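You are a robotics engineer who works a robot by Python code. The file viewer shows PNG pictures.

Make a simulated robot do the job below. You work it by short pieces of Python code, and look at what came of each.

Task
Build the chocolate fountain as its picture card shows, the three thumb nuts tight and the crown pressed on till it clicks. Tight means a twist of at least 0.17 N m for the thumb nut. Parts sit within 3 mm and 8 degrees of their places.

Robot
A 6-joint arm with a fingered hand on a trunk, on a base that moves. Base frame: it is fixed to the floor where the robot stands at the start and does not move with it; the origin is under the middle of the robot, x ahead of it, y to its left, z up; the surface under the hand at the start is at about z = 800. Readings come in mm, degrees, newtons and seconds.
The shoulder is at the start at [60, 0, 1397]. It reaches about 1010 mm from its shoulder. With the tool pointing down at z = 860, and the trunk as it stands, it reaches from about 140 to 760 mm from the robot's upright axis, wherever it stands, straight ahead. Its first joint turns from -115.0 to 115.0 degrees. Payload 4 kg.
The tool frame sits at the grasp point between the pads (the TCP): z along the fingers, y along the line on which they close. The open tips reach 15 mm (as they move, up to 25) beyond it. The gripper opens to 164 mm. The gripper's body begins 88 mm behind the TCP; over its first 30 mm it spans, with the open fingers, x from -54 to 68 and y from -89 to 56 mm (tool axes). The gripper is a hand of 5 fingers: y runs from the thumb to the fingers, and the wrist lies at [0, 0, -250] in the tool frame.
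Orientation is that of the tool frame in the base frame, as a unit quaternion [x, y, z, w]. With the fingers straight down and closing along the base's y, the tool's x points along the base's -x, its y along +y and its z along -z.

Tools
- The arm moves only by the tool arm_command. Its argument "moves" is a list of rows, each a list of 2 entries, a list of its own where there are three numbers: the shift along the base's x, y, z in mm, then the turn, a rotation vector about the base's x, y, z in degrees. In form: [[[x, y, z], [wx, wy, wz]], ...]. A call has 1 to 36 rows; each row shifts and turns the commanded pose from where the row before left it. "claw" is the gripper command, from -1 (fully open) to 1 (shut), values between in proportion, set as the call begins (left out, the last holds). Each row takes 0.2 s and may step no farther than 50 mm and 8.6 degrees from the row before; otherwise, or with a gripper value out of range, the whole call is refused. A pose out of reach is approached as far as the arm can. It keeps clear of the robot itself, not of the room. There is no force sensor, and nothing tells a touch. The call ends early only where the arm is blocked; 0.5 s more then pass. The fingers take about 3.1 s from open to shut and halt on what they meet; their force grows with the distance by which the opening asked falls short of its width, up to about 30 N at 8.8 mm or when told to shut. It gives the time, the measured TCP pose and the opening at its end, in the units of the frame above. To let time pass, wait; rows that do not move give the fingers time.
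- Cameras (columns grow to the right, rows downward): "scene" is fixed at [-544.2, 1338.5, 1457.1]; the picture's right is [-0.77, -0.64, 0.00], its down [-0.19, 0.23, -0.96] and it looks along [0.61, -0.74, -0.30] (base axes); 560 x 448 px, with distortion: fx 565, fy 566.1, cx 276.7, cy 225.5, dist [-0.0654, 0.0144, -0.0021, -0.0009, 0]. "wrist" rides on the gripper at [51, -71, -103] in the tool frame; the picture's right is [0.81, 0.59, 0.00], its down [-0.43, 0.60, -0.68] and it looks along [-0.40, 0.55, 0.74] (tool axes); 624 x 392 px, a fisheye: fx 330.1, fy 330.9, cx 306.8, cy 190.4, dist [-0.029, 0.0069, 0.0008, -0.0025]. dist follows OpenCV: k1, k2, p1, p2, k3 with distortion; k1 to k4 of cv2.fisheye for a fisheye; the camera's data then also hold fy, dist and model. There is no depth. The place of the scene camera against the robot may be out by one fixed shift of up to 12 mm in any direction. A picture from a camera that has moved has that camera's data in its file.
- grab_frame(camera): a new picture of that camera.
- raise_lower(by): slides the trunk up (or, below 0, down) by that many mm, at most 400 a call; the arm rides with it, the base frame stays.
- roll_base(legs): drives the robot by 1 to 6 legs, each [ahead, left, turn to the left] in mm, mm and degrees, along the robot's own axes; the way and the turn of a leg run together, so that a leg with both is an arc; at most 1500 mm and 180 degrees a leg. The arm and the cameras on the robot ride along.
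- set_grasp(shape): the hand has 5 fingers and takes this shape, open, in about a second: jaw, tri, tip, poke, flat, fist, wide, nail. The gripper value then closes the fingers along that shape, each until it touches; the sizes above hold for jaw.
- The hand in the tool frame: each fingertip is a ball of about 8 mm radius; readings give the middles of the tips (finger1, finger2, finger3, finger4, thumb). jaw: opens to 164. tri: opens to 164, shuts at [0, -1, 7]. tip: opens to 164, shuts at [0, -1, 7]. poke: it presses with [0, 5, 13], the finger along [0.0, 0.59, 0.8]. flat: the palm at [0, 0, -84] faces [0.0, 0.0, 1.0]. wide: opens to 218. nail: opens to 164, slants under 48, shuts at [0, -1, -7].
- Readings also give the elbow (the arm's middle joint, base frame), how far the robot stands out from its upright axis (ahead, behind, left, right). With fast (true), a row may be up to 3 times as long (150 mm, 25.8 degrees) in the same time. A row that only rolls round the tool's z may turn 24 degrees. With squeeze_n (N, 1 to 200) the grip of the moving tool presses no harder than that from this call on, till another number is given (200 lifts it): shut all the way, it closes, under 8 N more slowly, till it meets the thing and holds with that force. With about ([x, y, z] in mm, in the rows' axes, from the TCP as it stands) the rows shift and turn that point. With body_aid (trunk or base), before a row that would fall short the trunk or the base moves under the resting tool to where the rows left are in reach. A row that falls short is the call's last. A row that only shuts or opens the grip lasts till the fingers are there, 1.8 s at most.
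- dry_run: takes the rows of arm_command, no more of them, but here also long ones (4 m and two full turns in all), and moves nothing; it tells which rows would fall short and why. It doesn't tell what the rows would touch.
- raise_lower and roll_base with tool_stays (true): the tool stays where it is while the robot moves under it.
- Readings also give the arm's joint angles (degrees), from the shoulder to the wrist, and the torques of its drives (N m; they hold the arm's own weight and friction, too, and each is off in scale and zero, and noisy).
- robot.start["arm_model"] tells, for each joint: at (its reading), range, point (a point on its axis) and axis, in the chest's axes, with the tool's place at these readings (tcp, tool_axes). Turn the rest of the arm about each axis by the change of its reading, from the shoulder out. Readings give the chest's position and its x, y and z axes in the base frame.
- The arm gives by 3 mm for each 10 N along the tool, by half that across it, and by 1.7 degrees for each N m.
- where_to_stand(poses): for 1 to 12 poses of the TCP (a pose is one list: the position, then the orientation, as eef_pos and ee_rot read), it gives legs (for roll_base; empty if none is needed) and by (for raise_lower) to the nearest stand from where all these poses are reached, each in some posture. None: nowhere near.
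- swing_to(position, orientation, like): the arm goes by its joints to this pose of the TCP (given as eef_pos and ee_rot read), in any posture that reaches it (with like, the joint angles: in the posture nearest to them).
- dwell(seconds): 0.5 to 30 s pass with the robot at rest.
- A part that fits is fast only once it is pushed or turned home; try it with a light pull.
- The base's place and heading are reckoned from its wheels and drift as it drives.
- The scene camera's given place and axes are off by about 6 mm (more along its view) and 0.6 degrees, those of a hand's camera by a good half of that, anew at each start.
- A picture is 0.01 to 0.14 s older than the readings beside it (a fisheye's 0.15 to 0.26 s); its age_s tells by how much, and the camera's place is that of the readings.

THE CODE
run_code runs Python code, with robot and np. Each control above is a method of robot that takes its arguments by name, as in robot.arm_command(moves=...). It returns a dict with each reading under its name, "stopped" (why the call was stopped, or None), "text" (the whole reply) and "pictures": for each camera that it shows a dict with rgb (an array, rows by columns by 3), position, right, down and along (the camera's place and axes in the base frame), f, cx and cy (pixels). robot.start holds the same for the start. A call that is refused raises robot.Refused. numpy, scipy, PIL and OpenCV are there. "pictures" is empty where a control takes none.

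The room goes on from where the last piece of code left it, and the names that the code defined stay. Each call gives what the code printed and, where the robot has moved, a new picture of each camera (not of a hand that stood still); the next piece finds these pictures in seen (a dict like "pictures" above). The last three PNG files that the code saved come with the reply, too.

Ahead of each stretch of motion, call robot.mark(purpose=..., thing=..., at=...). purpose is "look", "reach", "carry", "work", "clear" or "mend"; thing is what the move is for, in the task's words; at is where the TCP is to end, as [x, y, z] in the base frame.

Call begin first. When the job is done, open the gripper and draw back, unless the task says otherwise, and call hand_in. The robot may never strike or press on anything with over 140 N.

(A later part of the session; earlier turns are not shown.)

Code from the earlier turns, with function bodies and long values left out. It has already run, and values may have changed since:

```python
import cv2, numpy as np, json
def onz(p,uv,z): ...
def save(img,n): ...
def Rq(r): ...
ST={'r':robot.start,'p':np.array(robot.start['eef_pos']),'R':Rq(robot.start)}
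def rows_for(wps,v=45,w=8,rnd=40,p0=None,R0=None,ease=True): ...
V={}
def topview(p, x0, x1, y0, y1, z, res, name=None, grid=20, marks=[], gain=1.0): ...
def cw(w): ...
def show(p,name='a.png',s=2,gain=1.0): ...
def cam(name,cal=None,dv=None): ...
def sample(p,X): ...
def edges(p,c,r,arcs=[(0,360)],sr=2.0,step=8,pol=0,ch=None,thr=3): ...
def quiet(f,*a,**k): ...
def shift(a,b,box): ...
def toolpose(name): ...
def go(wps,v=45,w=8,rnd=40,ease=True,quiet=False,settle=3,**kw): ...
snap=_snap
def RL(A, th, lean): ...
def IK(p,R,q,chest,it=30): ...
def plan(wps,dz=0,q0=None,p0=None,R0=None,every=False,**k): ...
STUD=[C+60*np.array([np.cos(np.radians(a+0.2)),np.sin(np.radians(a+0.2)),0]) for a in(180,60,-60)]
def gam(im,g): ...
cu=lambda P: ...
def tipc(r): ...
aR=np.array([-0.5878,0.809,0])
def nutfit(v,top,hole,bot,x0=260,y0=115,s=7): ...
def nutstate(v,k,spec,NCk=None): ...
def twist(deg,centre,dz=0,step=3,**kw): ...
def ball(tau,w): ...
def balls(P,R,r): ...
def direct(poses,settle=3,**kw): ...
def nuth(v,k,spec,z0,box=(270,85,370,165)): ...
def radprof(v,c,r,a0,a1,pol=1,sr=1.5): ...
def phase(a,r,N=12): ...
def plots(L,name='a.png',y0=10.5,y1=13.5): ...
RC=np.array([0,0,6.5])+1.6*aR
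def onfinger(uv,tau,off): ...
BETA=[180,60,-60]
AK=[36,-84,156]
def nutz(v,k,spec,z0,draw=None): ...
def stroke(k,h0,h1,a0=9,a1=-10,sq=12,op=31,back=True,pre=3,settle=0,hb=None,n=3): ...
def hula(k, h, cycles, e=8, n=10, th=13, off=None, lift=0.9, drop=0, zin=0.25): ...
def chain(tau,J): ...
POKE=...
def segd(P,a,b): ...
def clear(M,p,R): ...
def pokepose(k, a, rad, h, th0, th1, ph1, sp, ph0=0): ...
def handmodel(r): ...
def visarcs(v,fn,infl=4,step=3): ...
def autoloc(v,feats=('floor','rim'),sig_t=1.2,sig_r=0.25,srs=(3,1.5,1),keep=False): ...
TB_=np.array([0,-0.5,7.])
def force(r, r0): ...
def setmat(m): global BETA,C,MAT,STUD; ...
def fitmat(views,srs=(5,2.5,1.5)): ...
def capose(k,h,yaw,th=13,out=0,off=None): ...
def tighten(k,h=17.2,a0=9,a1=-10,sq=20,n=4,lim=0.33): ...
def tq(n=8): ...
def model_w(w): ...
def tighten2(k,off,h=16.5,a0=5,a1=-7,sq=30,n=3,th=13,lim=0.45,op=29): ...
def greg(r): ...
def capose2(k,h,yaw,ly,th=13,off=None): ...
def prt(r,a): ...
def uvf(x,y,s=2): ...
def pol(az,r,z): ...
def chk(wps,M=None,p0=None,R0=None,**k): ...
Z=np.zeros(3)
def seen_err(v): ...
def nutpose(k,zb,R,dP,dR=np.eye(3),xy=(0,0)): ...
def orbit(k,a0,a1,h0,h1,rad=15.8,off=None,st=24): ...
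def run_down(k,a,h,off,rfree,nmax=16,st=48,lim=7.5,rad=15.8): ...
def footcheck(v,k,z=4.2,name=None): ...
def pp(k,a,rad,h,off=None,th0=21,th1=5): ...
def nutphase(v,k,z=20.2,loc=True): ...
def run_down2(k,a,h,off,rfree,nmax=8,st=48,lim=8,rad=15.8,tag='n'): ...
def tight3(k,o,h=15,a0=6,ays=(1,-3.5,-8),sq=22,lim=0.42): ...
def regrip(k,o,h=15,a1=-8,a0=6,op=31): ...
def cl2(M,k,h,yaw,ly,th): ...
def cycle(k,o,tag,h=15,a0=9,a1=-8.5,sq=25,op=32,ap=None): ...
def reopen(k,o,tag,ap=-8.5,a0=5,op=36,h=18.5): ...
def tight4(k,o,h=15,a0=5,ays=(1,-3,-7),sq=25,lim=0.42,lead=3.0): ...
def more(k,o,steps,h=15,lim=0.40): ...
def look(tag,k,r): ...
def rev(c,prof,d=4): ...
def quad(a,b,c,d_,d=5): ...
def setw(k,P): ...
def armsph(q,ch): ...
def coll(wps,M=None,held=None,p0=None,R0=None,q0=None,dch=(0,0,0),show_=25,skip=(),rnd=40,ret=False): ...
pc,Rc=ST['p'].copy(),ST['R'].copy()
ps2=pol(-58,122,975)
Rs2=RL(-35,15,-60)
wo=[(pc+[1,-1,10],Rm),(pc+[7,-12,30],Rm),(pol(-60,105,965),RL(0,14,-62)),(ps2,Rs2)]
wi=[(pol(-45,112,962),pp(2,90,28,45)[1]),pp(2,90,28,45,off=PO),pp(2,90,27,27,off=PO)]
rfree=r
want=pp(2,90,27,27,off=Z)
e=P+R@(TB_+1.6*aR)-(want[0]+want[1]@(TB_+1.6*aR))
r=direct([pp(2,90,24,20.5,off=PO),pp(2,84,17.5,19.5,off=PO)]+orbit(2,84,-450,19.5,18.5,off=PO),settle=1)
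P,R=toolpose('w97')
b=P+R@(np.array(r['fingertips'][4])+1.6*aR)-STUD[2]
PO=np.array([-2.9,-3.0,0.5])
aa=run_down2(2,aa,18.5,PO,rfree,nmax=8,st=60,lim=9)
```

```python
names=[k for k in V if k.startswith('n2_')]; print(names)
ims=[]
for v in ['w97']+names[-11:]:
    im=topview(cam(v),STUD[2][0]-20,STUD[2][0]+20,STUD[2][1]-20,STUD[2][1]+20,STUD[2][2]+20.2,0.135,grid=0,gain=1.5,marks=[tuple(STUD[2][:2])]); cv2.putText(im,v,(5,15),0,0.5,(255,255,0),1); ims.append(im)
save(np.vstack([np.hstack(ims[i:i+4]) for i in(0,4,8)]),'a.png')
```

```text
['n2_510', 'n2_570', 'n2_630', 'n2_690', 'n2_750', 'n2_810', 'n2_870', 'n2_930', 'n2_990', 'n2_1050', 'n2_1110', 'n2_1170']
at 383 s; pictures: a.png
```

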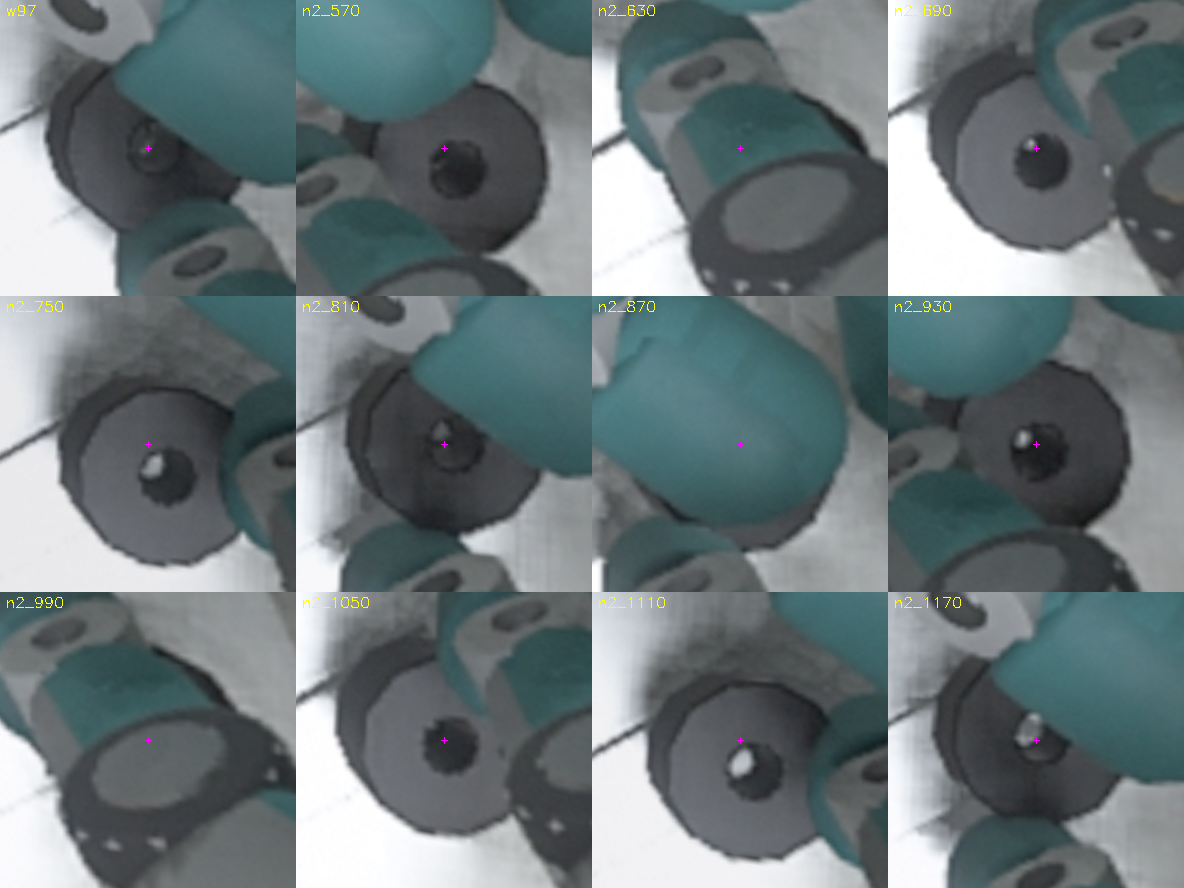

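```python
def phase2(v,k,z=20.2,c0=None):
    p=cam(v); c=STUD[k]+[0,0,z]
    if c0 is None:
        im=topview(p,c[0]-20,c[0]+20,c[1]-20,c[1]+20,c[2],0.2,grid=0).astype(float); g=cv2.GaussianBlur(im.mean(2),(0,0),1); nut=((im[...,1]-im[...,0])<8)&(g<np.percentile(g,45)+20); teal=(im[...,1]-im[...,0])>=10
        yy,xx=np.mgrid[:200,:200]; best=(-1e9,)
        d=p['position']-c; sh=-d[:2]/d[2]*-12
        for i in range(70,131,2):
            for j in range(70,131,2):
                m=((yy-i)**2+(xx-j)**2<59**2)|((yy-i+sh[0]*5)**2+(xx-j+sh[1]*5)**2<55**2); sc_=(nut&m).sum()-(~nut&~teal&m).sum()
                if sc_>best[0]: best=(sc_,i,j)
        c0=(20-best[1]*0.2,20-best[2]*0.2)
    c=c+[c0[0],c0[1],0]
    for sr in(1.5,0.8):
        pts=[]
        for a in np.arange(0,360,2.):
            e=np.array([np.cos(np.radians(a)),np.sin(np.radians(a)),0]); o_=sample(p,np.array([c+13.5*e,c+10*e]))[0]
            if (o_[:,1]-o_[:,0]).max()>8: continue
            uv=edges(p,c,11.9,arcs=[(a,a+1)],sr=sr,step=3,pol=0,thr=1.5)
            if len(uv): pts.append(onz(p,uv,c[2])[0,:2]-c[:2])
        Q=np.array(pts)
        if len(Q)<20: return None
        a=np.degrees(np.arctan2(Q[:,1],Q[:,0])); rr=np.hypot(*Q.T); best=[]
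        A=np.c_[np.ones(len(a)),np.cos(np.radians(a)),np.sin(np.radians(a)),np.cos(2*np.radians(a)),np.sin(2*np.radians(a))]; L=np.diag([0.3,0.1,0.1,3,3])
        for ph in np.arange(0,30,0.5):
            m=np.cos(np.pi/12)/np.cos(np.radians((a-ph)%30-15))*12; w=np.ones(len(a))
            for it in range(3):
                x=np.linalg.solve(A.T@(A*w[:,None])+L,A.T@(w*(rr-m))); e=np.abs(rr-m-A@x); w=1/(1+(e/0.2)**2)
            best.append((round(float(np.mean(np.minimum(e,0.3))),3),float(ph),x[1],x[2]))
        b=min(best); c=c+[b[2],b[3],0]
    return b[1],b[0],max(best)[0],len(Q),np.round(c[:2]-STUD[k][:2],1).tolist()
for v,(x,y) in {'w97':(153,147),'n2_570':(162,170),'n2_690':(153,160),'n2_750':(165,180),'n2_810':(161,149),'n2_930':(149,155),'n2_1050':(154,153),'n2_1110':(162,179),'n2_1170':(153,146)}.items():
    print(v,phase2(v,2,c0=(20-y*0.135,20-x*0.135)),phase2(v,2))
```

```text
w97 (6.0, 0.106, 0.163, 60, [-0.4, -1.2]) (5.5, 0.107, 0.164, 60, [-0.4, -1.2])
n2_570 (27.5, 0.101, 0.16, 96, [-2.6, -2.2]) (27.0, 0.107, 0.173, 99, [-2.6, -2.2])
n2_690 (13.5, 0.102, 0.202, 117, [-2.2, -0.9]) (13.0, 0.086, 0.178, 108, [-2.2, -1.0])
n2_750 (16.5, 0.118, 0.192, 130, [-4.5, -3.0]) (16.5, 0.182, 0.227, 66, [1.0, -3.2])
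n2_810 (7.0, 0.078, 0.206, 80, [-0.1, -1.8]) (7.0, 0.081, 0.2, 78, [-0.1, -1.8])
n2_930 (25.0, 0.116, 0.177, 97, [-0.5, -1.0]) (26.5, 0.11, 0.179, 96, [-0.5, -1.0])
n2_1050 (7.5, 0.114, 0.194, 114, [-1.1, -0.9]) (8.5, 0.109, 0.188, 110, [-1.1, -1.0])
n2_1110 (14.5, 0.116, 0.188, 129, [-4.3, -2.4]) (21.0, 0.185, 0.207, 65, [1.1, -2.5])
n2_1170 (9.0, 0.104, 0.191, 69, [0.3, -1.1]) (8.5, 0.105, 0.19, 69, [0.3, -1.1])
at 383 s; pictures: none, as the robot has not moved
```

```python
def run_down3(k,a,h,off,rfree,nmax=8,st=60,lim=9,rad=15.8,hist=[]):
    hist=list(hist)
    for i in range(nmax):
        r=direct(orbit(k,a,a-st,h,h,rad=rad,off=off),settle=0,quiet=True); a-=st
        F=force(r,rfree); b=np.radians(BETA[k]+a); er=np.array([np.cos(b),np.sin(b),0]); et=np.array([er[1],-er[0],0])
        T=np.array(r['fingertips'][4]); v='n%d_%d'%(k,-a); snap(v); quiet(autoloc,v)
        c0={150:(-1.5,-1.5),30:(-1.5,-1),330:(-4.4,-2.6),270:(0,-1.3)}.get(a%360); ph=phase2(v,k,c0=c0) if c0 else None
        print(a%360,'Fr %.1f Ft %.1f Fz %.1f'%(F@er,F@et,F[2]),'tip',T,ph)
        if ph: hist.append(ph[0])
        if -(F@et)>lim or np.hypot(F[0],F[1])>lim+3 or r['stopped']: print('resists'); break
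        if ph and len(hist)>=3 and np.ptp((np.array(hist[-3:])-hist[-1]+15)%30-15)<4: print('still'); break
    return a
aa=run_down3(2,aa,18.5,PO,rfree,nmax=9,hist=[9.0])
```

```text
210 Fr 3.6 Ft -3.0 Fz 6.4 tip [0.  1.2 6.8] None
150 Fr 4.0 Ft -4.6 Fz 4.5 tip [-0.2 -1.7  7.6] (29.0, 0.102, 0.198, 105, [-0.6, -0.3])
90 Fr 1.1 Ft -0.8 Fz 4.9 tip [0.5 6.3 3. ] None
30 Fr 5.9 Ft -1.9 Fz 4.9 tip [-0.8  2.   4.5] (25.0, 0.164, 0.208, 65, [-0.7, -1.5])
330 Fr 5.5 Ft -3.7 Fz 4.9 tip [0.5 2.3 5.5] (21.5, 0.199, 0.233, 55, [-4.8, -2.0])
270 Fr 3.6 Ft -4.8 Fz 9.0 tip [  0.2 -11.7  12.3] (3.0, 0.086, 0.173, 73, [0.4, -0.5])
210 Fr 1.6 Ft -0.4 Fz 4.5 tip [ 0.2 -1.7  7.8] None
150 Fr 3.5 Ft -3.5 Fz 4.5 tip [ 0.2 -0.3  7.1] (29.0, 0.1, 0.189, 100, [0.2, -0.1])
90 Fr 4.6 Ft -6.5 Fz 4.6 tip [0.  1.2 6. ] None
at 393 s; pictures: scene, wrist
```

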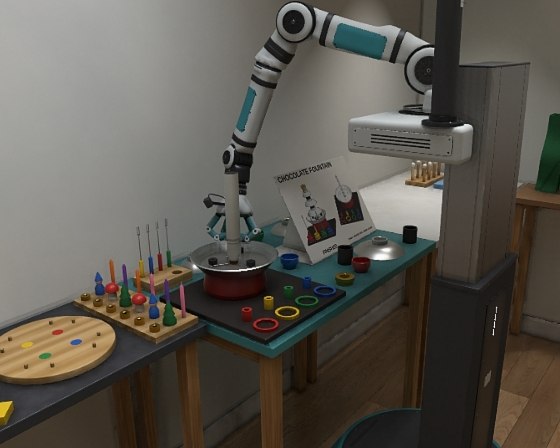

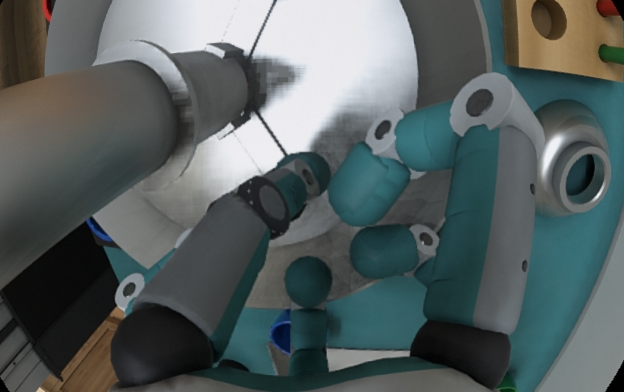

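```python
ims=[]
for i in range(2):
    r=direct(orbit(2,aa,aa-60,18.5,18.5,off=PO),settle=2,quiet=True); aa-=60; v='m2_%d'%i; snap(v); P,R=autoloc(v)
    print(aa%360,force(r,rfree),r['fingertips'][4],phase2(v,2,c0=(0,0)),np.round(cam(v)['position']-STUD[2]))
    ims.append(topview(cam(v),STUD[2][0]-20,STUD[2][0]+20,STUD[2][1]-20,STUD[2][1]+20,STUD[2][2]+20.0,0.08,grid=0,gain=1.5,marks=[(STUD[2][0],STUD[2][1],12)]))
save(np.hstack(ims),'a.png')
```

```text
m2_0 dv [ 0.13 -0.75 -0.03  0.4   1.65  3.06] {'floor': (19, 19, 0.14), 'rim': (15, 16, 0.19)} tcp [506.4 257.4 916.8] cmd [499.2 251.7 917.4]
30 [9.5 4.2 4.1] [0.3, 2.7, 5.4] (12.5, 0.117, 0.191, 101, [-0.7, 0.2]) [ 44.  54. 146.]
m2_1 dv [ 0.06 -0.62 -0.03  0.99  1.88  1.26] {'floor': (18, 18, 0.1), 'rim': (15, 15, 0.14)} tcp [487.2 245.7 916.5] cmd [485.4 244.  917.4]
330 [-0.3 -5.2  5.4] [0.3, 2.4, 5.4] (20.5, 0.107, 0.197, 124, [-0.6, -0.1]) [ 26.  43. 145.]
at 396 s; pictures: scene, wrist, a.png
```

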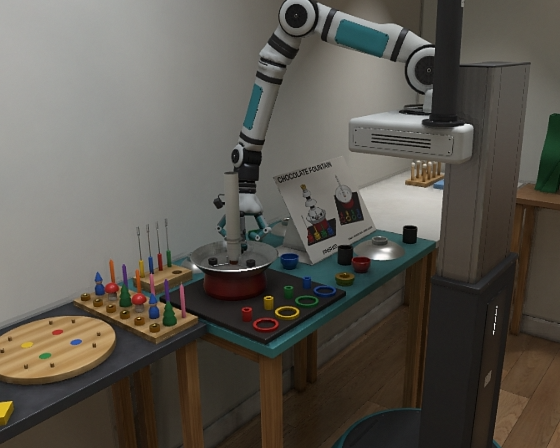

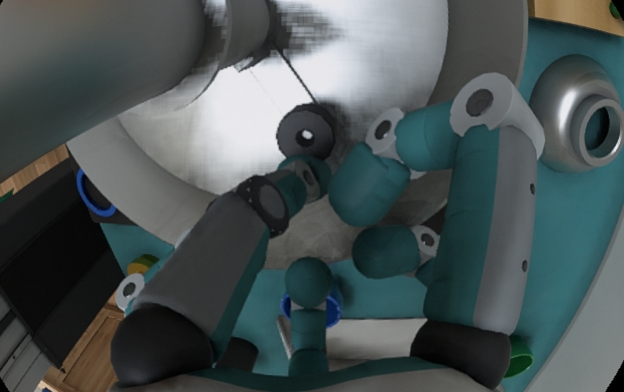

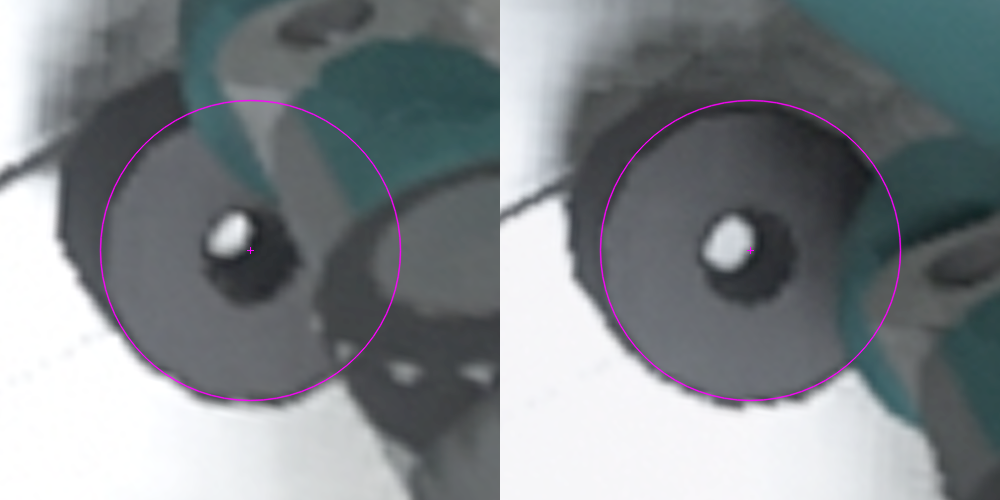

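```python
def run_down4(k,a,h,off,rfree,nmax=8,st=60,lim=9,rad=15.8,hist=[]):
    hist=list(hist)
    for i in range(nmax):
        pic=(a-st)%360 in(270,150,30,330)
        r=direct(orbit(k,a,a-st,h,h,rad=rad,off=off),settle=1 if pic else 0,quiet=True); a-=st
        F=force(r,rfree); b=np.radians(BETA[k]+a); er=np.array([np.cos(b),np.sin(b),0]); et=np.array([er[1],-er[0],0])
        T=np.array(r['fingertips'][4]); v='n%d_%d'%(k,-a); ph=None
        if pic: snap(v); quiet(autoloc,v); ph=phase2(v,k,c0=(-0.6,-0.3))
        print(a%360,'Fr %.1f Ft %.1f Fz %.1f'%(F@er,F@et,F[2]),'tip',T,ph)
        if ph: hist.append(ph[0])
        if -(F@et)>lim or np.hypot(F[0],F[1])>lim+4 or r['stopped']: print('resists'); break
        if ph and len(hist)>=3 and np.ptp((np.array(hist[-3:])-hist[-1]+15)%30-15)<4.5: print('still'); break
    return a
aa=run_down4(2,aa,18,PO,rfree,nmax=7,hist=[12.5,20.5])
```

```text
270 Fr 5.0 Ft -11.6 Fz 9.8 tip [0.1 3.9 4.2] (15.0, 0.159, 0.187, 79, [-1.4, -0.2])
resists
at 397 s; pictures: scene, wrist
```

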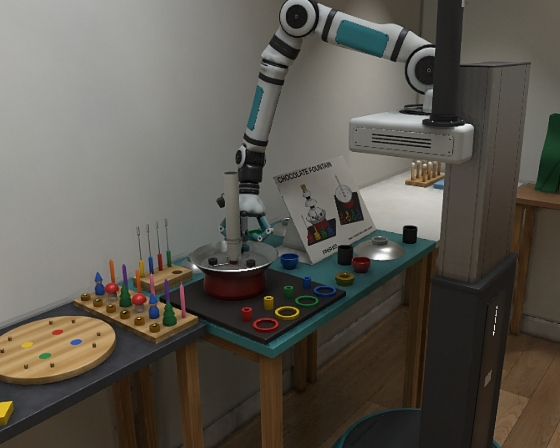

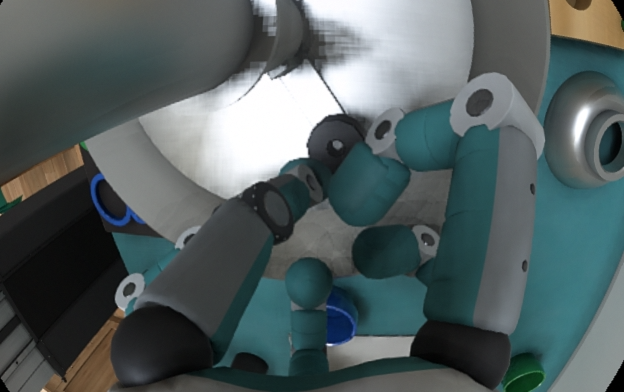

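```python
for i in range(3):
    r=direct(orbit(2,aa,aa-13,18,18,off=PO),settle=1,quiet=True); aa-=13; F=force(r,rfree); v='m2_1%d'%i; snap(v); quiet(autoloc,v)
    print(aa%360,F,round(np.hypot(*F[:2]),1),r['fingertips'][4],phase2(v,2,c0=(-1,-0.3)))
    if np.hypot(*F[:2])>14.5 or np.hypot(*F[:2])<7: break
```

```text
257 [  1.8 -19.1  12.1] 19.2 [0.7, 0.2, 6.7] (14.5, 0.138, 0.18, 63, [-1.9, 0.4])
at 398 s; pictures: scene, wrist
```

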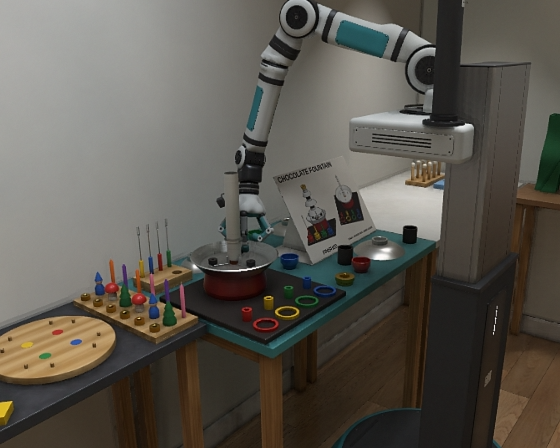

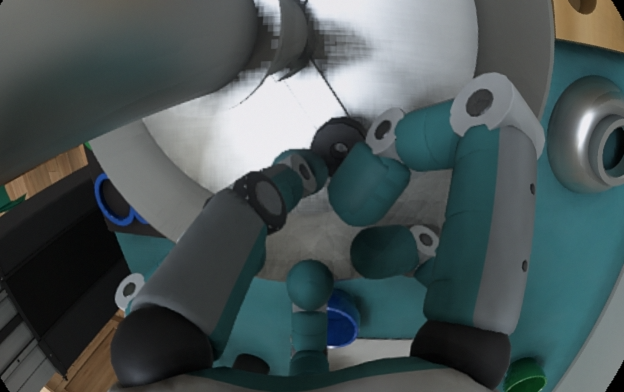

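```python
robot.mark(purpose='clear',thing='thumb nut',at=np.round(ps2).tolist())
wo=[pp(2,290,25,21,off=PO),pp(2,305,27,42,off=PO),(pol(-66,112,962),RL(-75,18,-61)),(ps2,Rs2)]
q=coll(wo,M=POKE,rnd=10)
o2=np.array([0,-1,1.0])
wi=[(pol(-60,108,966),RL(0,14,-60)),capose(2,50,4,out=8,off=o2),capose(2,26,5,off=o2)]
coll(wi,M=model_w(33),p0=ps2,R0=Rs2,q0=q,rnd=15); coll(wi[:1],M=model_w(110),p0=ps2,R0=Rs2,q0=q,rnd=15)
r=go(wo,v=25,rnd=10,settle=0)
r=robot.set_grasp(shape='jaw'); ST['r']=r
robot.mark(purpose='reach',thing='thumb nut',at=np.round(capose(2,16,5)[0]).tolist())
cur=(ST['p'].copy(),ST['R'].copy()); rows,poses=rows_for(wi,v=11,w=6,rnd=15); print(len(rows))
r=direct([cur]*2+poses,claw=cw(33)); rfree=rf=r; print(r['fingertips'])
snap('w98'); P,R=autoloc('w98'); ring=P+R@RC-STUD[2]; print('ring',ring,nutphase('w98',2,19.8,loc=False))
NB1_={f:dict(arcs=visarcs('w98',f)) for f in('floor','rim')}; zt,_=nutz('w98',2,NB1_,19.9)
snap('s98','scene'); print('fountain',shift('s66','s98',(195,268,270,298)),'mat',shift('s66','s98',(235,295,340,335)))
```

```text
end [-18.  55. 100.  29.  32.  -9.] min [-21.  55. 100.  29.  27.  -9.] max [-17.  62. 104.  47.  32.  41.] step 2.1 err 0.0
  bowl/hand 5 @[470, 245, 919]; tube/hand 6 @[470, 245, 919]
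end [-25.  61.  98.  31.  26. -55.] min [-25.  55.  98.  29.  26. -55.] max [-18.  61. 101.  31.  32. -11.] step 2.4 err 0.0
  tube/hand 3 @[486, 261, 925]; bowl/hand 7 @[486, 261, 925]
end [-20.  56. 101.  29.  29. -43.] min [-20.  55. 100.  29.  29. -43.] max [-18.  56. 101.  29.  32. -11.] step 2.3 err 0.0
  tube/hand 19 @[516, 218, 970]
t 401.2 pos [521.9, 213.6, 973.9] err [-0.4  1.3 -1.1] [-0.2  0.6  0.2] grip 0.2 stop None
  J [-17.5, 55.4, 0.0, 99.4, 28.4, 32.2, -8.6] T [0.3, -23.62, -0.42, -5.24, 0.18, 0.27, 0.1]
13
t 408.6 pos [486.6, 262.8, 922.1] err [ 0.2  2.  -2.8] [-0.4 -0.1  0.1] grip 32.0 stop None
  J [-25.2, 61.1, 0.0, 98.6, 30.4, 25.5, -55.2] T [-0.05, -23.32, -0.1, -4.8, 0.05, 0.25, 0.08]
[[23.7, -7.5, 5.7], [15.2, 20.0, 6.6], [-13.9, 20.1, 6.6], [-23.3, -6.5, 7.1], [-0.6, -23.8, 7.4]]
w98 dv [-0.13  0.21  0.05 -0.61  0.6   1.23] {'floor': (34, 34, 0.14), 'rim': (31, 31, 0.18)} tcp [487.3 262.2 922.6] cmd [486.4 260.8 924.9]
ring [ 0.90673492  0.31813183 24.66498982] ((0.147, 20.5), 0.22, 80)
w98 dv [-0.16  0.26  0.07 -0.45  0.67  1.35] {'floor': (34, 34, 0.17), 'rim': (31, 31, 0.19)} tcp [487.3 262.2 922.6] cmd [486.4 260.8 924.9]
nut top 20.84 n 40 phase ((0.123, 18.5), 0.253) ring [ 1.   0.3 24.7]
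fountain [0.01 0.15 0.99] mat [-0.01  0.01  1.  ]
at 409 s; pictures: scene, wrist, a.png
```

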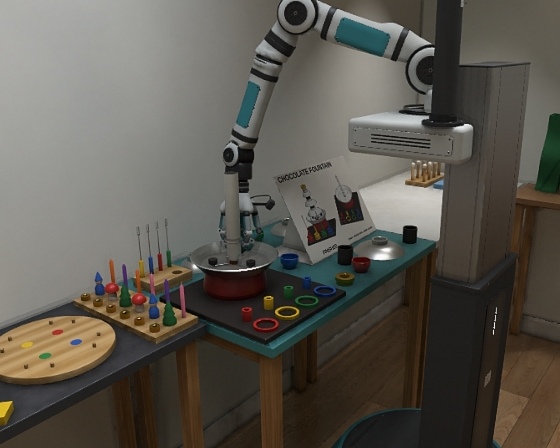

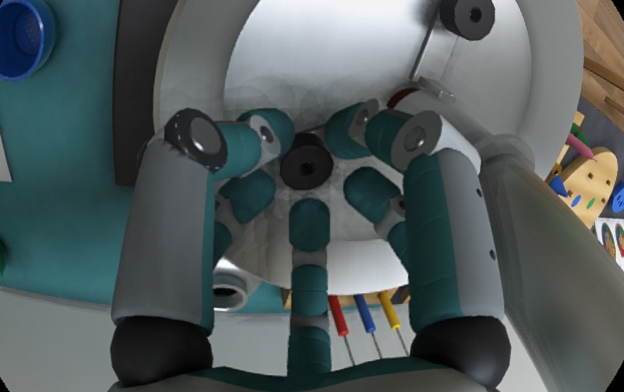

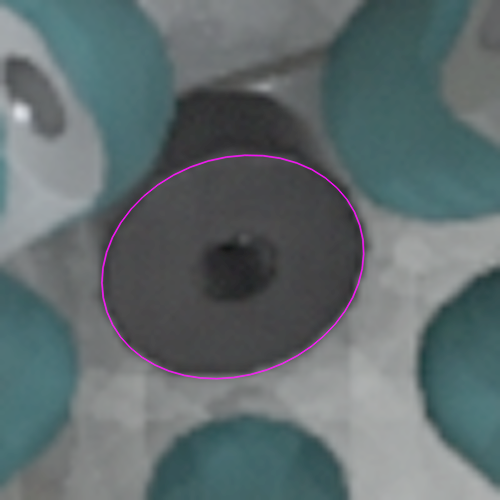

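```python
o2=o2-np.r_[ring[:2],ring[2]-26]; print(o2)
r=direct([capose(2,21,5.5,off=o2),capose(2,18,5.5,off=o2)],settle=2,quiet=True); ring=look('w99',2,r)
o2=o2-np.r_[0.5*ring[:2],np.clip(ring[2]-18,-1.5,1.5)]
robot.mark(purpose='work',thing='thumb nut',at=np.round(capose(2,16,-7)[0]).tolist())
def tight5(k,o,h=16.3,a0=5.5,steps=((0.5,1.2),(-3.5,2.6),(-7,4.0)),sq=26,lim=0.38,tag='t',th=13):
    r=direct([capose(k,h,a0,th,off=o)],settle=4,claw=1,squeeze_n=sq,quiet=True); prt(r,a0); look(tag+'g',k,r)
    for i,(yaw,lead) in enumerate(steps):
        f=np.radians(AK[k]+yaw+126); d=lead*np.array([np.cos(f),np.sin(f),0])
        r=direct([capose(k,h,yaw,th,off=o+d)],settle=0,quiet=True); prt(r,yaw); look(tag+str(i),k,r)
        if r['joint torques'][6]>lim or np.hypot(*force(r,rf)[:2])>14: break
    return r
r=tight5(2,o2,tag='t2a')
```

```text
[-0.90673492 -1.31813183  2.33501018]
    ring o,t,z [-0.4  0.8 18.6] model [0.7 3.5] F [-0.4  2.2  2.6] rad [24.9 25.1 24.4 22.6 24.7]
5.5 [-1.61, -24.79, -0.39, -5.08, 0.34, 0.41, 0.16] err [ 1.2 -0.1 -3.2] tip az [ 1. -3.  1. -3. -1.] [5.5 5.5 6.1 5.  5.9]
    ring o,t,z [ 1.3 -0.3 14.9] model [1.1 4. ] F [ 0.5 -2.7 -1.4] rad [19.  17.9 15.9 15.8 16.2]
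0.5 [-3.42, -24.7, -0.03, -5.32, 0.87, 1.32, 0.15] err [ 1.9 -1.1 -3.1] tip az [-3. -6. -3. -3.  2.] [5.6 6.5 6.7 4.9 5.3]
    ring o,t,z [ 1.1 -1.3 15. ] model [1.3 4.2] F [ 3.3 -7.4 -3.1] rad [17.9 18.1 15.8 15.5 17.4]
-3.5 [-4.71, -22.99, 0.46, -4.56, 0.73, 1.77, 0.2] err [ 2.3 -0.9 -3.2] tip az [-4. -7. -3. -8.  2.] [5.1 5.8 6.9 5.7 5.3]
    ring o,t,z [ 0.5 -1.1 14.5] model [3.3 2.7] F [ 5.1 -8.  -1. ] rad [17.5 18.  16.1 16.9 17.4]
-7 [-6.86, -24.41, -0.32, -3.54, 1.05, 2.25, 0.19] err [ 3.  -1.8 -3.1] tip az [-4. -2. -3. -7.  2.] [5.1 5.2 6.9 5.9 5.3]
    ring o,t,z [-0.  -3.  14.8] model [6.3 3. ] F [  6.6 -11.6  -1.5] rad [17.5 17.8 16.1 16.  17.4]
at 413 s; pictures: scene, wrist
```

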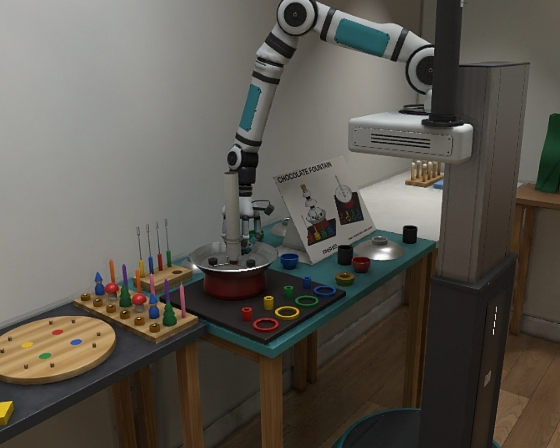

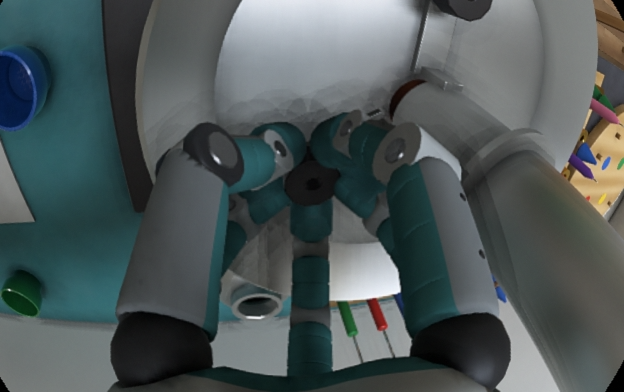

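```python
def regrip2(k,o,tag,ap=-7,a0=6,op=35,h=18.5,lead=2):
    f=np.radians(AK[k]+ap+126); d=lead*np.array([np.cos(f),np.sin(f),0])
    r=direct([capose(k,16.5,ap,off=o+d),capose(k,h,ap,off=o+d/2),capose(k,h+0.5,(ap+a0)/2,off=o),capose(k,h,a0,off=o)],settle=1,claw=cw(op),quiet=True)
    ring=look(tag,k,r); print('  phase',nutphase(tag,k,20.5,loc=False),phase2(tag,k,20.5,c0=(0,0))); return ring
for i in range(2):
    ring=regrip2(2,o2+[0,0,0.8],'w10%d'%i)
    o2=o2-np.r_[0.5*ring[:2],np.clip(ring[2]-19,-1,1)]
    r=tight5(2,o2,h=16.8,a0=6,steps=((-1,1.8),(-7.5,3.6)),tag='t2b%d'%i)
    if r['joint torques'][6]>0.36: break
```

```text
ring o,t,z [-0.7  1.5 19.5] model [1.8 4. ] F [-0.3  3.2  0.1] rad [24.9 25.2 26.3 22.8 25.9]
  phase ((0.127, 19.5), 0.219, 92) (19.0, 0.125, 0.21, 152, [0.5, 0.6])
6 [-0.26, -25.94, -0.46, -4.52, 0.26, 0.97, 0.03] err [ 2.2  1.3 -1.8] tip az [-2. -4.  3.  2.  1.] [6.8 6.2 5.8 6.1 4.9]
    ring o,t,z [ 0.3  0.3 16.2] model [-0.2  4.2] F [ 2.  -0.3 -6.8] rad [17.4 17.8 16.2 16.4 17.4]
-1 [-2.22, -26.08, -0.26, -4.0, 0.27, 1.1, 0.17] err [ 3.3 -0.1 -1.9] tip az [-5. -5. -3. -3. -1.] [6.4 4.8 6.3 4.9 5.1]
    ring o,t,z [ 0.4 -1.  15.4] model [3.3 4.3] F [ 2.8 -2.  -5.5] rad [17.  17.6 16.4 17.2 17.1]
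-7.5 [-3.88, -24.34, -0.37, -3.74, 0.84, 1.77, 0.14] err [ 3.3 -2.4 -2.8] tip az [-12.  -9.  -8. -11.  -1.] [6.3 6.6 5.6 5.2 5.1]
    ring o,t,z [-0.8 -1.1 15.4] model [3.1 4.1] F [ 4.8 -7.6 -2.6] rad [17.6 17.6 16.8 17.1 17.1]
    ring o,t,z [ 1.  -0.5 20.3] model [-0.   3.6] F [-0.6  1.6  3.4] rad [25.2 26.  25.9 22.4 25.3]
  phase ((0.089, 20.0), 0.222, 72) (19.5, 0.107, 0.204, 166, [-0.4, 0.1])
6 [-0.89, -24.6, -0.91, -4.22, 0.05, 0.6, 0.2] err [ 1.4  1.7 -2.5] tip az [ 1. -4. -1. -0. -2.] [6.1 7.1 5.9 5.7 4.9]
    ring o,t,z [ 1.1  0.3 16. ] model [0.7 4.4] F [ 1.2 -0.  -2.6] rad [19.4 18.  16.5 15.9 17.5]
-1 [-3.93, -23.6, -0.79, -3.77, 0.67, 1.5, 0.26] err [ 2.7  0.2 -2.9] tip az [-5. -8. -7. -8. -2.] [6.  5.9 6.  5.3 4.9]
    ring o,t,z [ 1.  -0.7 15.4] model [1.2 4.3] F [ 4.4 -6.4 -1.1] rad [18.  18.2 15.8 15.4 17.5]
-7.5 [-6.37, -24.12, -0.96, -2.39, 0.79, 2.61, 0.19] err [ 4.  -1.3 -2.6] tip az [-8. -3. -7. -7. -2.] [5.1 6.1 6.  6.1 4.9]
    ring o,t,z [ 0.  -1.2 15.2] model [6.4 2.9] F [ 8.2 -9.  -3.5] rad [18.2 17.3 15.8 17.3 17.5]
at 422 s; pictures: scene, wrist
```

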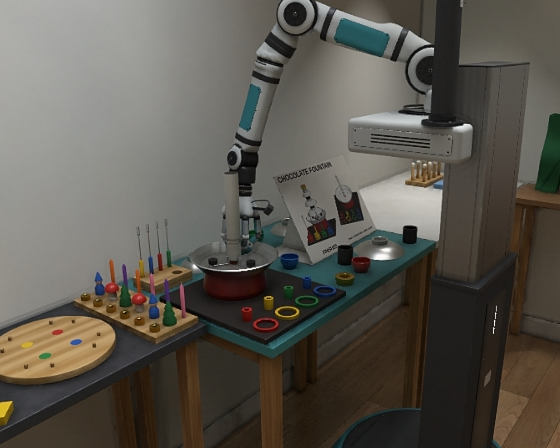

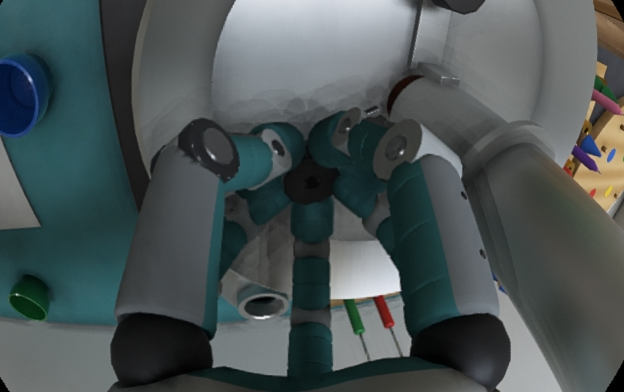

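```python
for i in range(3):
    r=direct([(ST['p'].copy(),ST['R'].copy())],settle=0,quiet=True); prt(r,r['t'])
```

```text
422.9 [-6.12, -23.57, -0.4, -2.58, 0.91, 2.77, 0.17] err [ 4.  -1.1 -2.5] tip az [-8. -3. -7. -7. -2.] [5.1 6.1 6.  6.1 4.9]
423.3 [-6.1, -23.13, -0.51, -2.84, 1.01, 2.78, 0.22] err [ 4.  -1.  -2.5] tip az [-5.  1. -3. -6. -2.] [5.4 6.3 6.3 5.7 4.9]
423.7 [-6.5, -23.17, -0.44, -3.01, 0.97, 2.72, 0.27] err [ 4.  -1.  -2.5] tip az [-5.  1. -3. -6. -2.] [5.4 6.3 5.7 5.7 4.9]
at 424 s; pictures: scene, wrist
```

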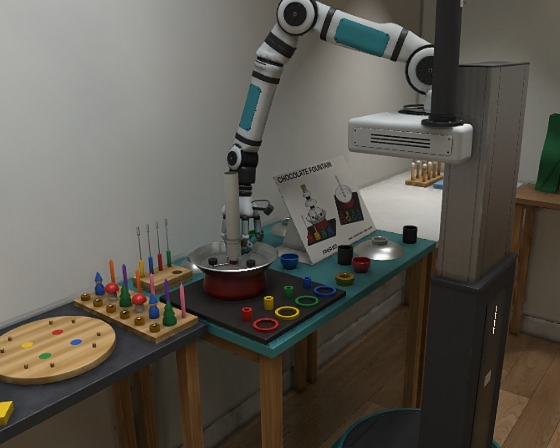

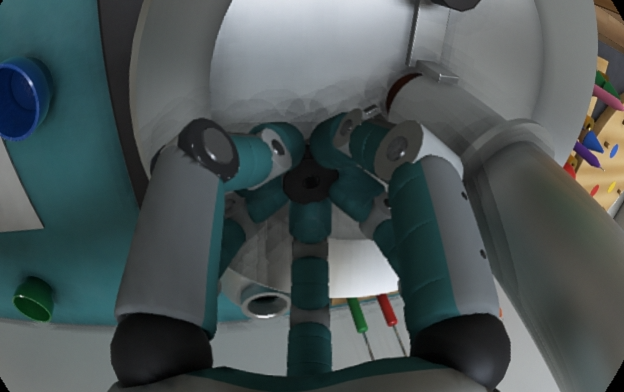

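```python
def thumbaz(tag,k):
    P,R=toolpose(tag); b=P+R@(np.array(V[tag]['r']['fingertips'][4])+1.6*aR)-STUD[k]; return round(float(np.degrees(np.arctan2(b[1],b[0]))%360),1),round(float(np.hypot(*b[:2])),1)
for t,k in[('t2ag',2),('t2a0',2),('t2a1',2),('t2a2',2),('t2b0g',2),('t2b00',2),('t2b01',2),('t2b1g',2),('t2b10',2),('t2b11',2),('w86',1),('w870',1),('w871',1),('w872',1),('w65',0),('w60',0)]: print(t,thumbaz(t,k),V[t]['r']['joint torques'][6])
for i,(yaw,lead) in enumerate([(-10.5,3.6),(-13.5,3.8)]):
    f=np.radians(AK[2]+yaw+126); d=lead*np.array([np.cos(f),np.sin(f),0])
    r=direct([capose(2,16.8,yaw,13,off=o2+d)],settle=1,quiet=True); prt(r,yaw); look('t2c%d'%i,2,r); print('    thumb',thumbaz('t2c%d'%i,2))
    if r['joint torques'][6]>0.42 or np.hypot(*force(r,rf)[:2])>17: break
```

```text
t2ag (237.0, 17.1) 0.16
t2a0 (228.1, 19.0) 0.15
t2a1 (222.8, 18.7) 0.2
t2a2 (217.3, 20.4) 0.19
t2b0g (234.1, 17.4) 0.03
t2b00 (227.6, 18.2) 0.17
t2b01 (217.8, 18.1) 0.14
t2b1g (239.4, 17.9) 0.2
t2b10 (231.4, 18.6) 0.26
t2b11 (221.5, 18.8) 0.19
w86 (207.7, 19.0) 0.01
w870 (201.0, 17.9) 0.2
w871 (199.3, 19.7) 0.28
w872 (197.7, 19.8) 0.38
w65 (245.2, 18.0) 0.46
w60 (242.0, 16.6) 0.28
-10.5 [-5.96, -24.08, -0.19, -3.16, 0.92, 2.49, 0.3] err [ 3.9 -1.1 -2.4] tip az [-2.  1. -3. -6. -2.] [5.5 6.3 5.7 5.7 4.9]
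    ring o,t,z [-0.4 -0.5 15.2] model [0.4 3.4] F [  7.3 -10.   -2.9] rad [17.2 16.4 16.3 17.1 17.5]
    thumb (218.3, 18.0)
-13.5 [-1.1, -9.79, -0.34, -2.09, 0.87, -0.6, 1.48] err [2.1 1.3 9.1] tip az [48. 60. 53. 51. 10.] [ 1.6  3.2  0.8  4.4 -0.8]
    ring o,t,z [-4.  -0.6 31.7] model [-1.  22.5] F [ -2.5 -10.4  32.3] rad [ 8.1 10.1 11.1 13.4  2.7]
    thumb (176.0, 4.6)
at 426 s; pictures: scene, wrist
```

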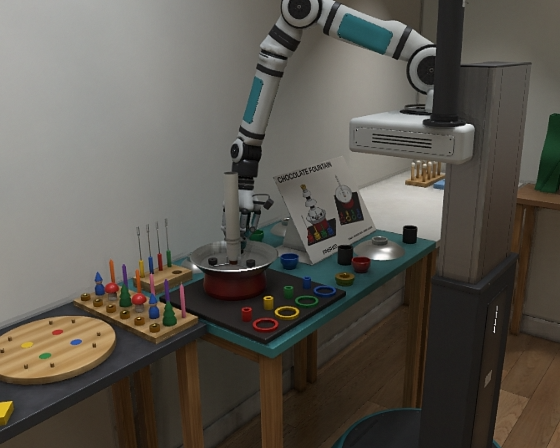

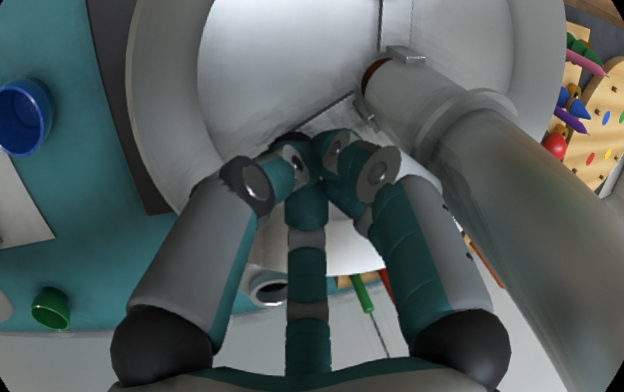

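```python
robot.mark(purpose='mend',thing='thumb nut',at=np.round(capose(2,36,0)[0]).tolist())
r=direct([capose(2,27,-7,off=o2),capose(2,36,0,off=o2+[1,-1.5,0])],settle=2); print(force(r,rf),r['fingertips'])
r=direct([(ST['p'].copy(),ST['R'].copy())],settle=4,claw=cw(35)); print(r['fingertips'])
ring=look('w102',2,r); print('  phase',nutphase('w102',2,20.5,loc=False),phase2('w102',2,20.5,c0=(0,0)))
snap('s102','scene'); print('fountain',shift('s66','s102',(195,268,270,298)),'mat',shift('s66','s102',(235,295,340,335)),'tube top',shift('s66','s102',(222,168,242,182))); show(V['w102'],'a.png',2,1.6)
```

```text
t 427.3 pos [489.6, 262.0, 942.6] err [4.  3.4 8.5] [ 1.3 -0.   1.4] grip 0.0 stop None
  J [-24.2, 58.1, 0.0, 101.2, 34.5, 25.6, -56.4] T [-0.25, -23.08, -0.28, -4.69, 0.0, 0.28, 0.13]
[0.2 0.1 0.4] [[6.8, 1.6, 6.7], [2.9, 10.4, 4.1], [-5.3, 6.7, 7.3], [-7.5, -5.1, 7.7], [0.3, -0.2, 4.4]]
t 429.3 pos [489.5, 262.0, 942.5] err [3.9 3.4 8.4] [ 1.3 -0.   1.4] grip 34.7 stop None
  J [-24.2, 58.1, 0.0, 101.2, 34.5, 25.5, -56.4] T [-0.27, -23.27, -0.05, -4.51, 0.0, 0.23, 0.04]
[[23.5, -7.8, 7.0], [15.4, 20.3, 6.6], [-14.1, 20.1, 6.7], [-23.9, -8.6, 7.0], [0.4, -25.5, 5.6]]
    ring o,t,z [ 2.3  2.4 45.1] model [ 7.3 18.7] F [0.1 0.1 0.5] rad [24.8 25.5 24.6 25.4 25.5]
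  phase ((0.092, 5.5), 0.198, 87) (3.0, 0.117, 0.163, 105, [0.0, 0.4])
fountain [-0.07  0.15  0.99] mat [-0.22  0.05  0.99] tube top [-5.06 -9.94  0.38]
at 429 s; pictures: scene, wrist, a.png
```

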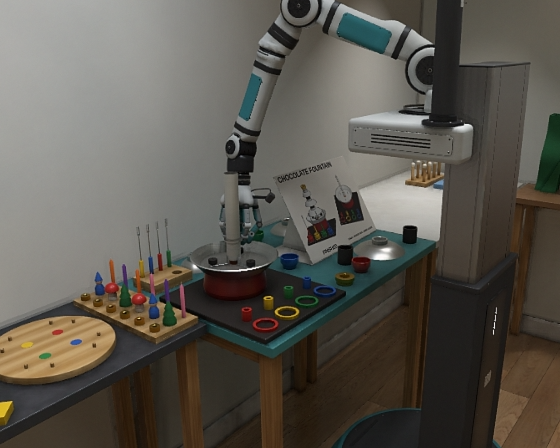

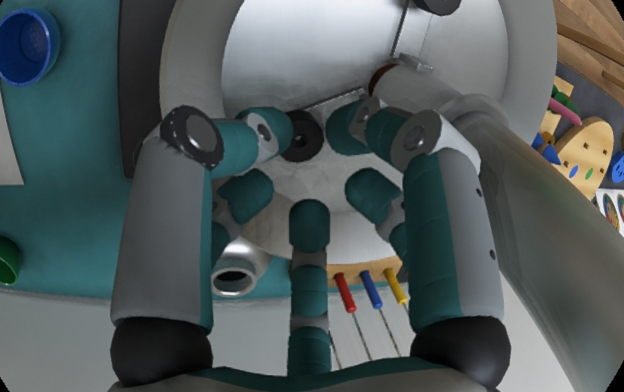

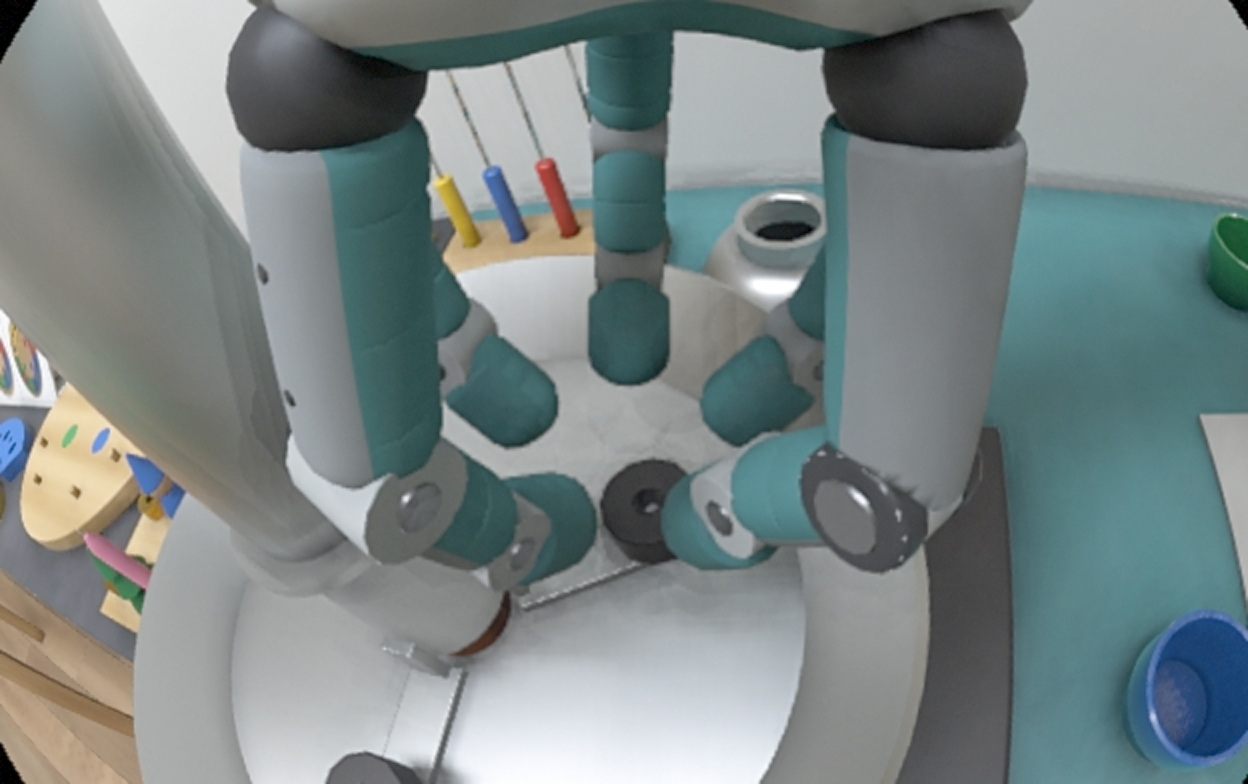

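```python
P,R=toolpose('w102'); ST['p']=P.copy(); ST['R']=Rq(ST['r']).copy(); rf=ST['r']
robot.mark(purpose='work',thing='thumb nut',at=np.round(capose(2,16,-6)[0]).tolist())
o2=np.array([0,0,0.0])
r=direct([capose(2,34,3,off=o2),capose(2,25,4.5,off=o2),capose(2,19,4.5,off=o2)],settle=2,quiet=True); ring=look('w103',2,r); print(phase2('w103',2,20.5,c0=(0,0)),nutphase('w103',2,20.5,loc=False))
NB1_={f:dict(arcs=visarcs('w103',f)) for f in('floor','rim')}; zt,_=nutz('w103',2,NB1_,19.9)
```

```text
ring o,t,z [-0.2 -1.2 20.3] model [0.3 3.1] F [-0.1  1.8  1.3] rad [24.8 25.5 24.6 24.1 25.5]
(5.5, 0.128, 0.203, 141, [0.2, 0.5]) ((0.125, 8.0), 0.22, 83)
w103 dv [-0.71  0.27  0.01  0.12  1.88  2.42] {'floor': (28, 28, 0.24), 'rim': (27, 28, 0.22)} tcp [485.3 261.5 918.6] cmd [486.4 261.8 916.9]
nut top 21.53 n 40 phase ((0.147, 6.5), 0.288) ring [-1.1 -0.4 20.6]
at 431 s; pictures: scene, wrist, a.png
```

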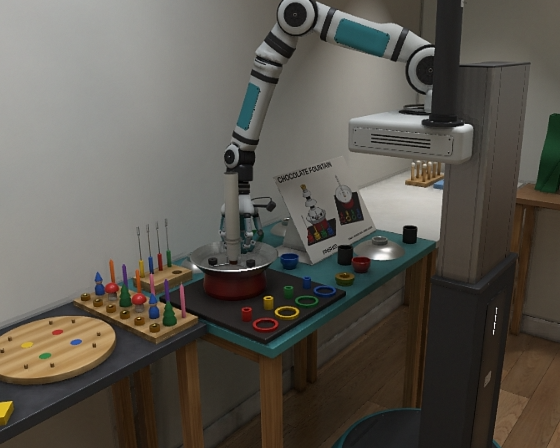

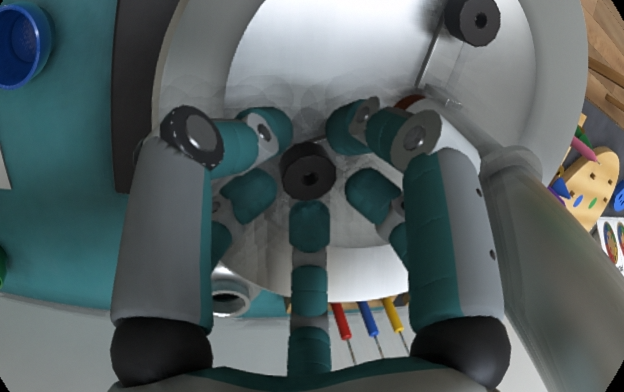

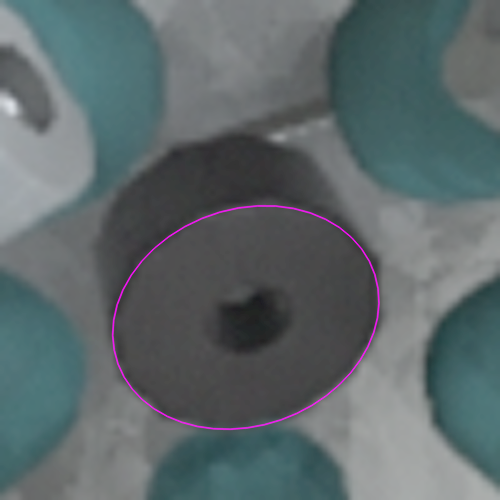

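```python
o2=np.array([0.9,0.3,-1.6])
r=tight5(2,o2,h=16.0,a0=4.5,steps=((0.5,1.2),(-2.5,2.4),(-5,3.4)),sq=24,lim=0.37,tag='t2d')
for t in('t2dg','t2d0','t2d1','t2d2'):
    if t in V: print(thumbaz(t,2))
```

```text
4.5 [-0.65, -26.81, -0.69, -5.31, 0.36, 0.45, 0.0] err [-0.7 -0.7 -1.6] tip az [-1.  3. -1.  6.  0.] [5.4 5.6 5.9 5.6 5.5]
    ring o,t,z [ 0.8  0.1 14.4] model [6.5 2.8] F [ 0.1 -1.7 -5.9] rad [17.8 18.5 16.5 15.8 16.6]
0.5 [-1.97, -26.17, -0.13, -4.66, 0.51, 1.47, 0.19] err [ 0.3 -1.6 -1.4] tip az [-3.  0. -1. -3.  0.] [5.2 6.  6.1 5.1 5.5]
    ring o,t,z [ 0.9 -0.9 14.2] model [6.4 2.9] F [ 3.5 -3.3 -8.1] rad [18.3 17.  16.3 16.8 16.6]
-2.5 [-3.62, -25.67, -0.94, -4.88, 0.75, 1.77, 0.14] err [ 1.  -2.5 -1.4] tip az [-0.  0. -1.  3.  0.] [5.9 6.  6.1 5.3 5.5]
    ring o,t,z [ 0.7 -1.4 14.2] model [6.4 2.9] F [ 4.5 -6.6 -6.7] rad [17.4 17.  16.3 16.  16.6]
-5 [-4.75, -25.66, -0.61, -4.15, 0.9, 2.42, 0.22] err [ 1.2 -3.7 -1.1] tip az [-0.  0. -1.  3.  0.] [5.9 6.  6.1 4.7 5.5]
    ring o,t,z [ 0.3 -1.5 14.2] model [4.3 3.1] F [ 6.7 -8.3 -7.9] rad [17.4 17.  16.3 18.  16.6]
(234.8, 16.9)
(229.8, 17.8)
(226.2, 18.2)
(222.8, 18.2)
at 435 s; pictures: scene, wrist
```

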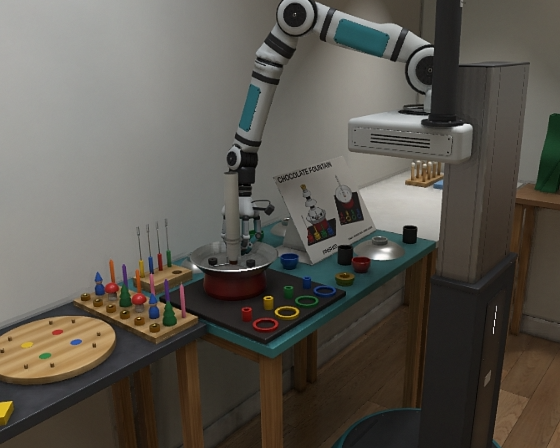

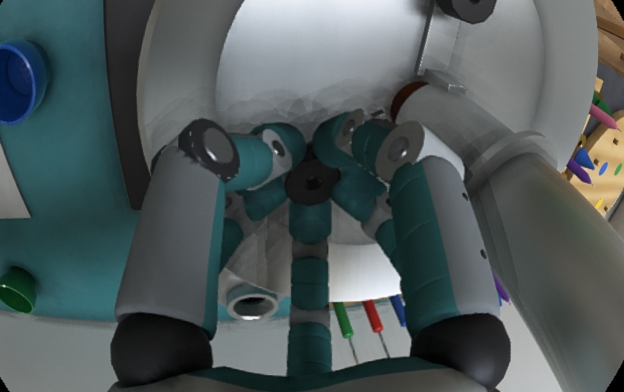

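```python
ring=regrip2(2,o2+[0,0,1.0],'w104',ap=-5,a0=6)
print(thumbaz('w104',2))
```

```text
ring o,t,z [ 0.4 -0.1 19.7] model [-1.9  3.4] F [-0.9  1.6  0.7] rad [24.9 25.4 26.  22.4 25. ]
  phase ((0.082, 2.0), 0.217, 75) (2.0, 0.102, 0.189, 147, [-0.2, 0.1])
(233.7, 25.3)
at 436 s; pictures: scene, wrist
```

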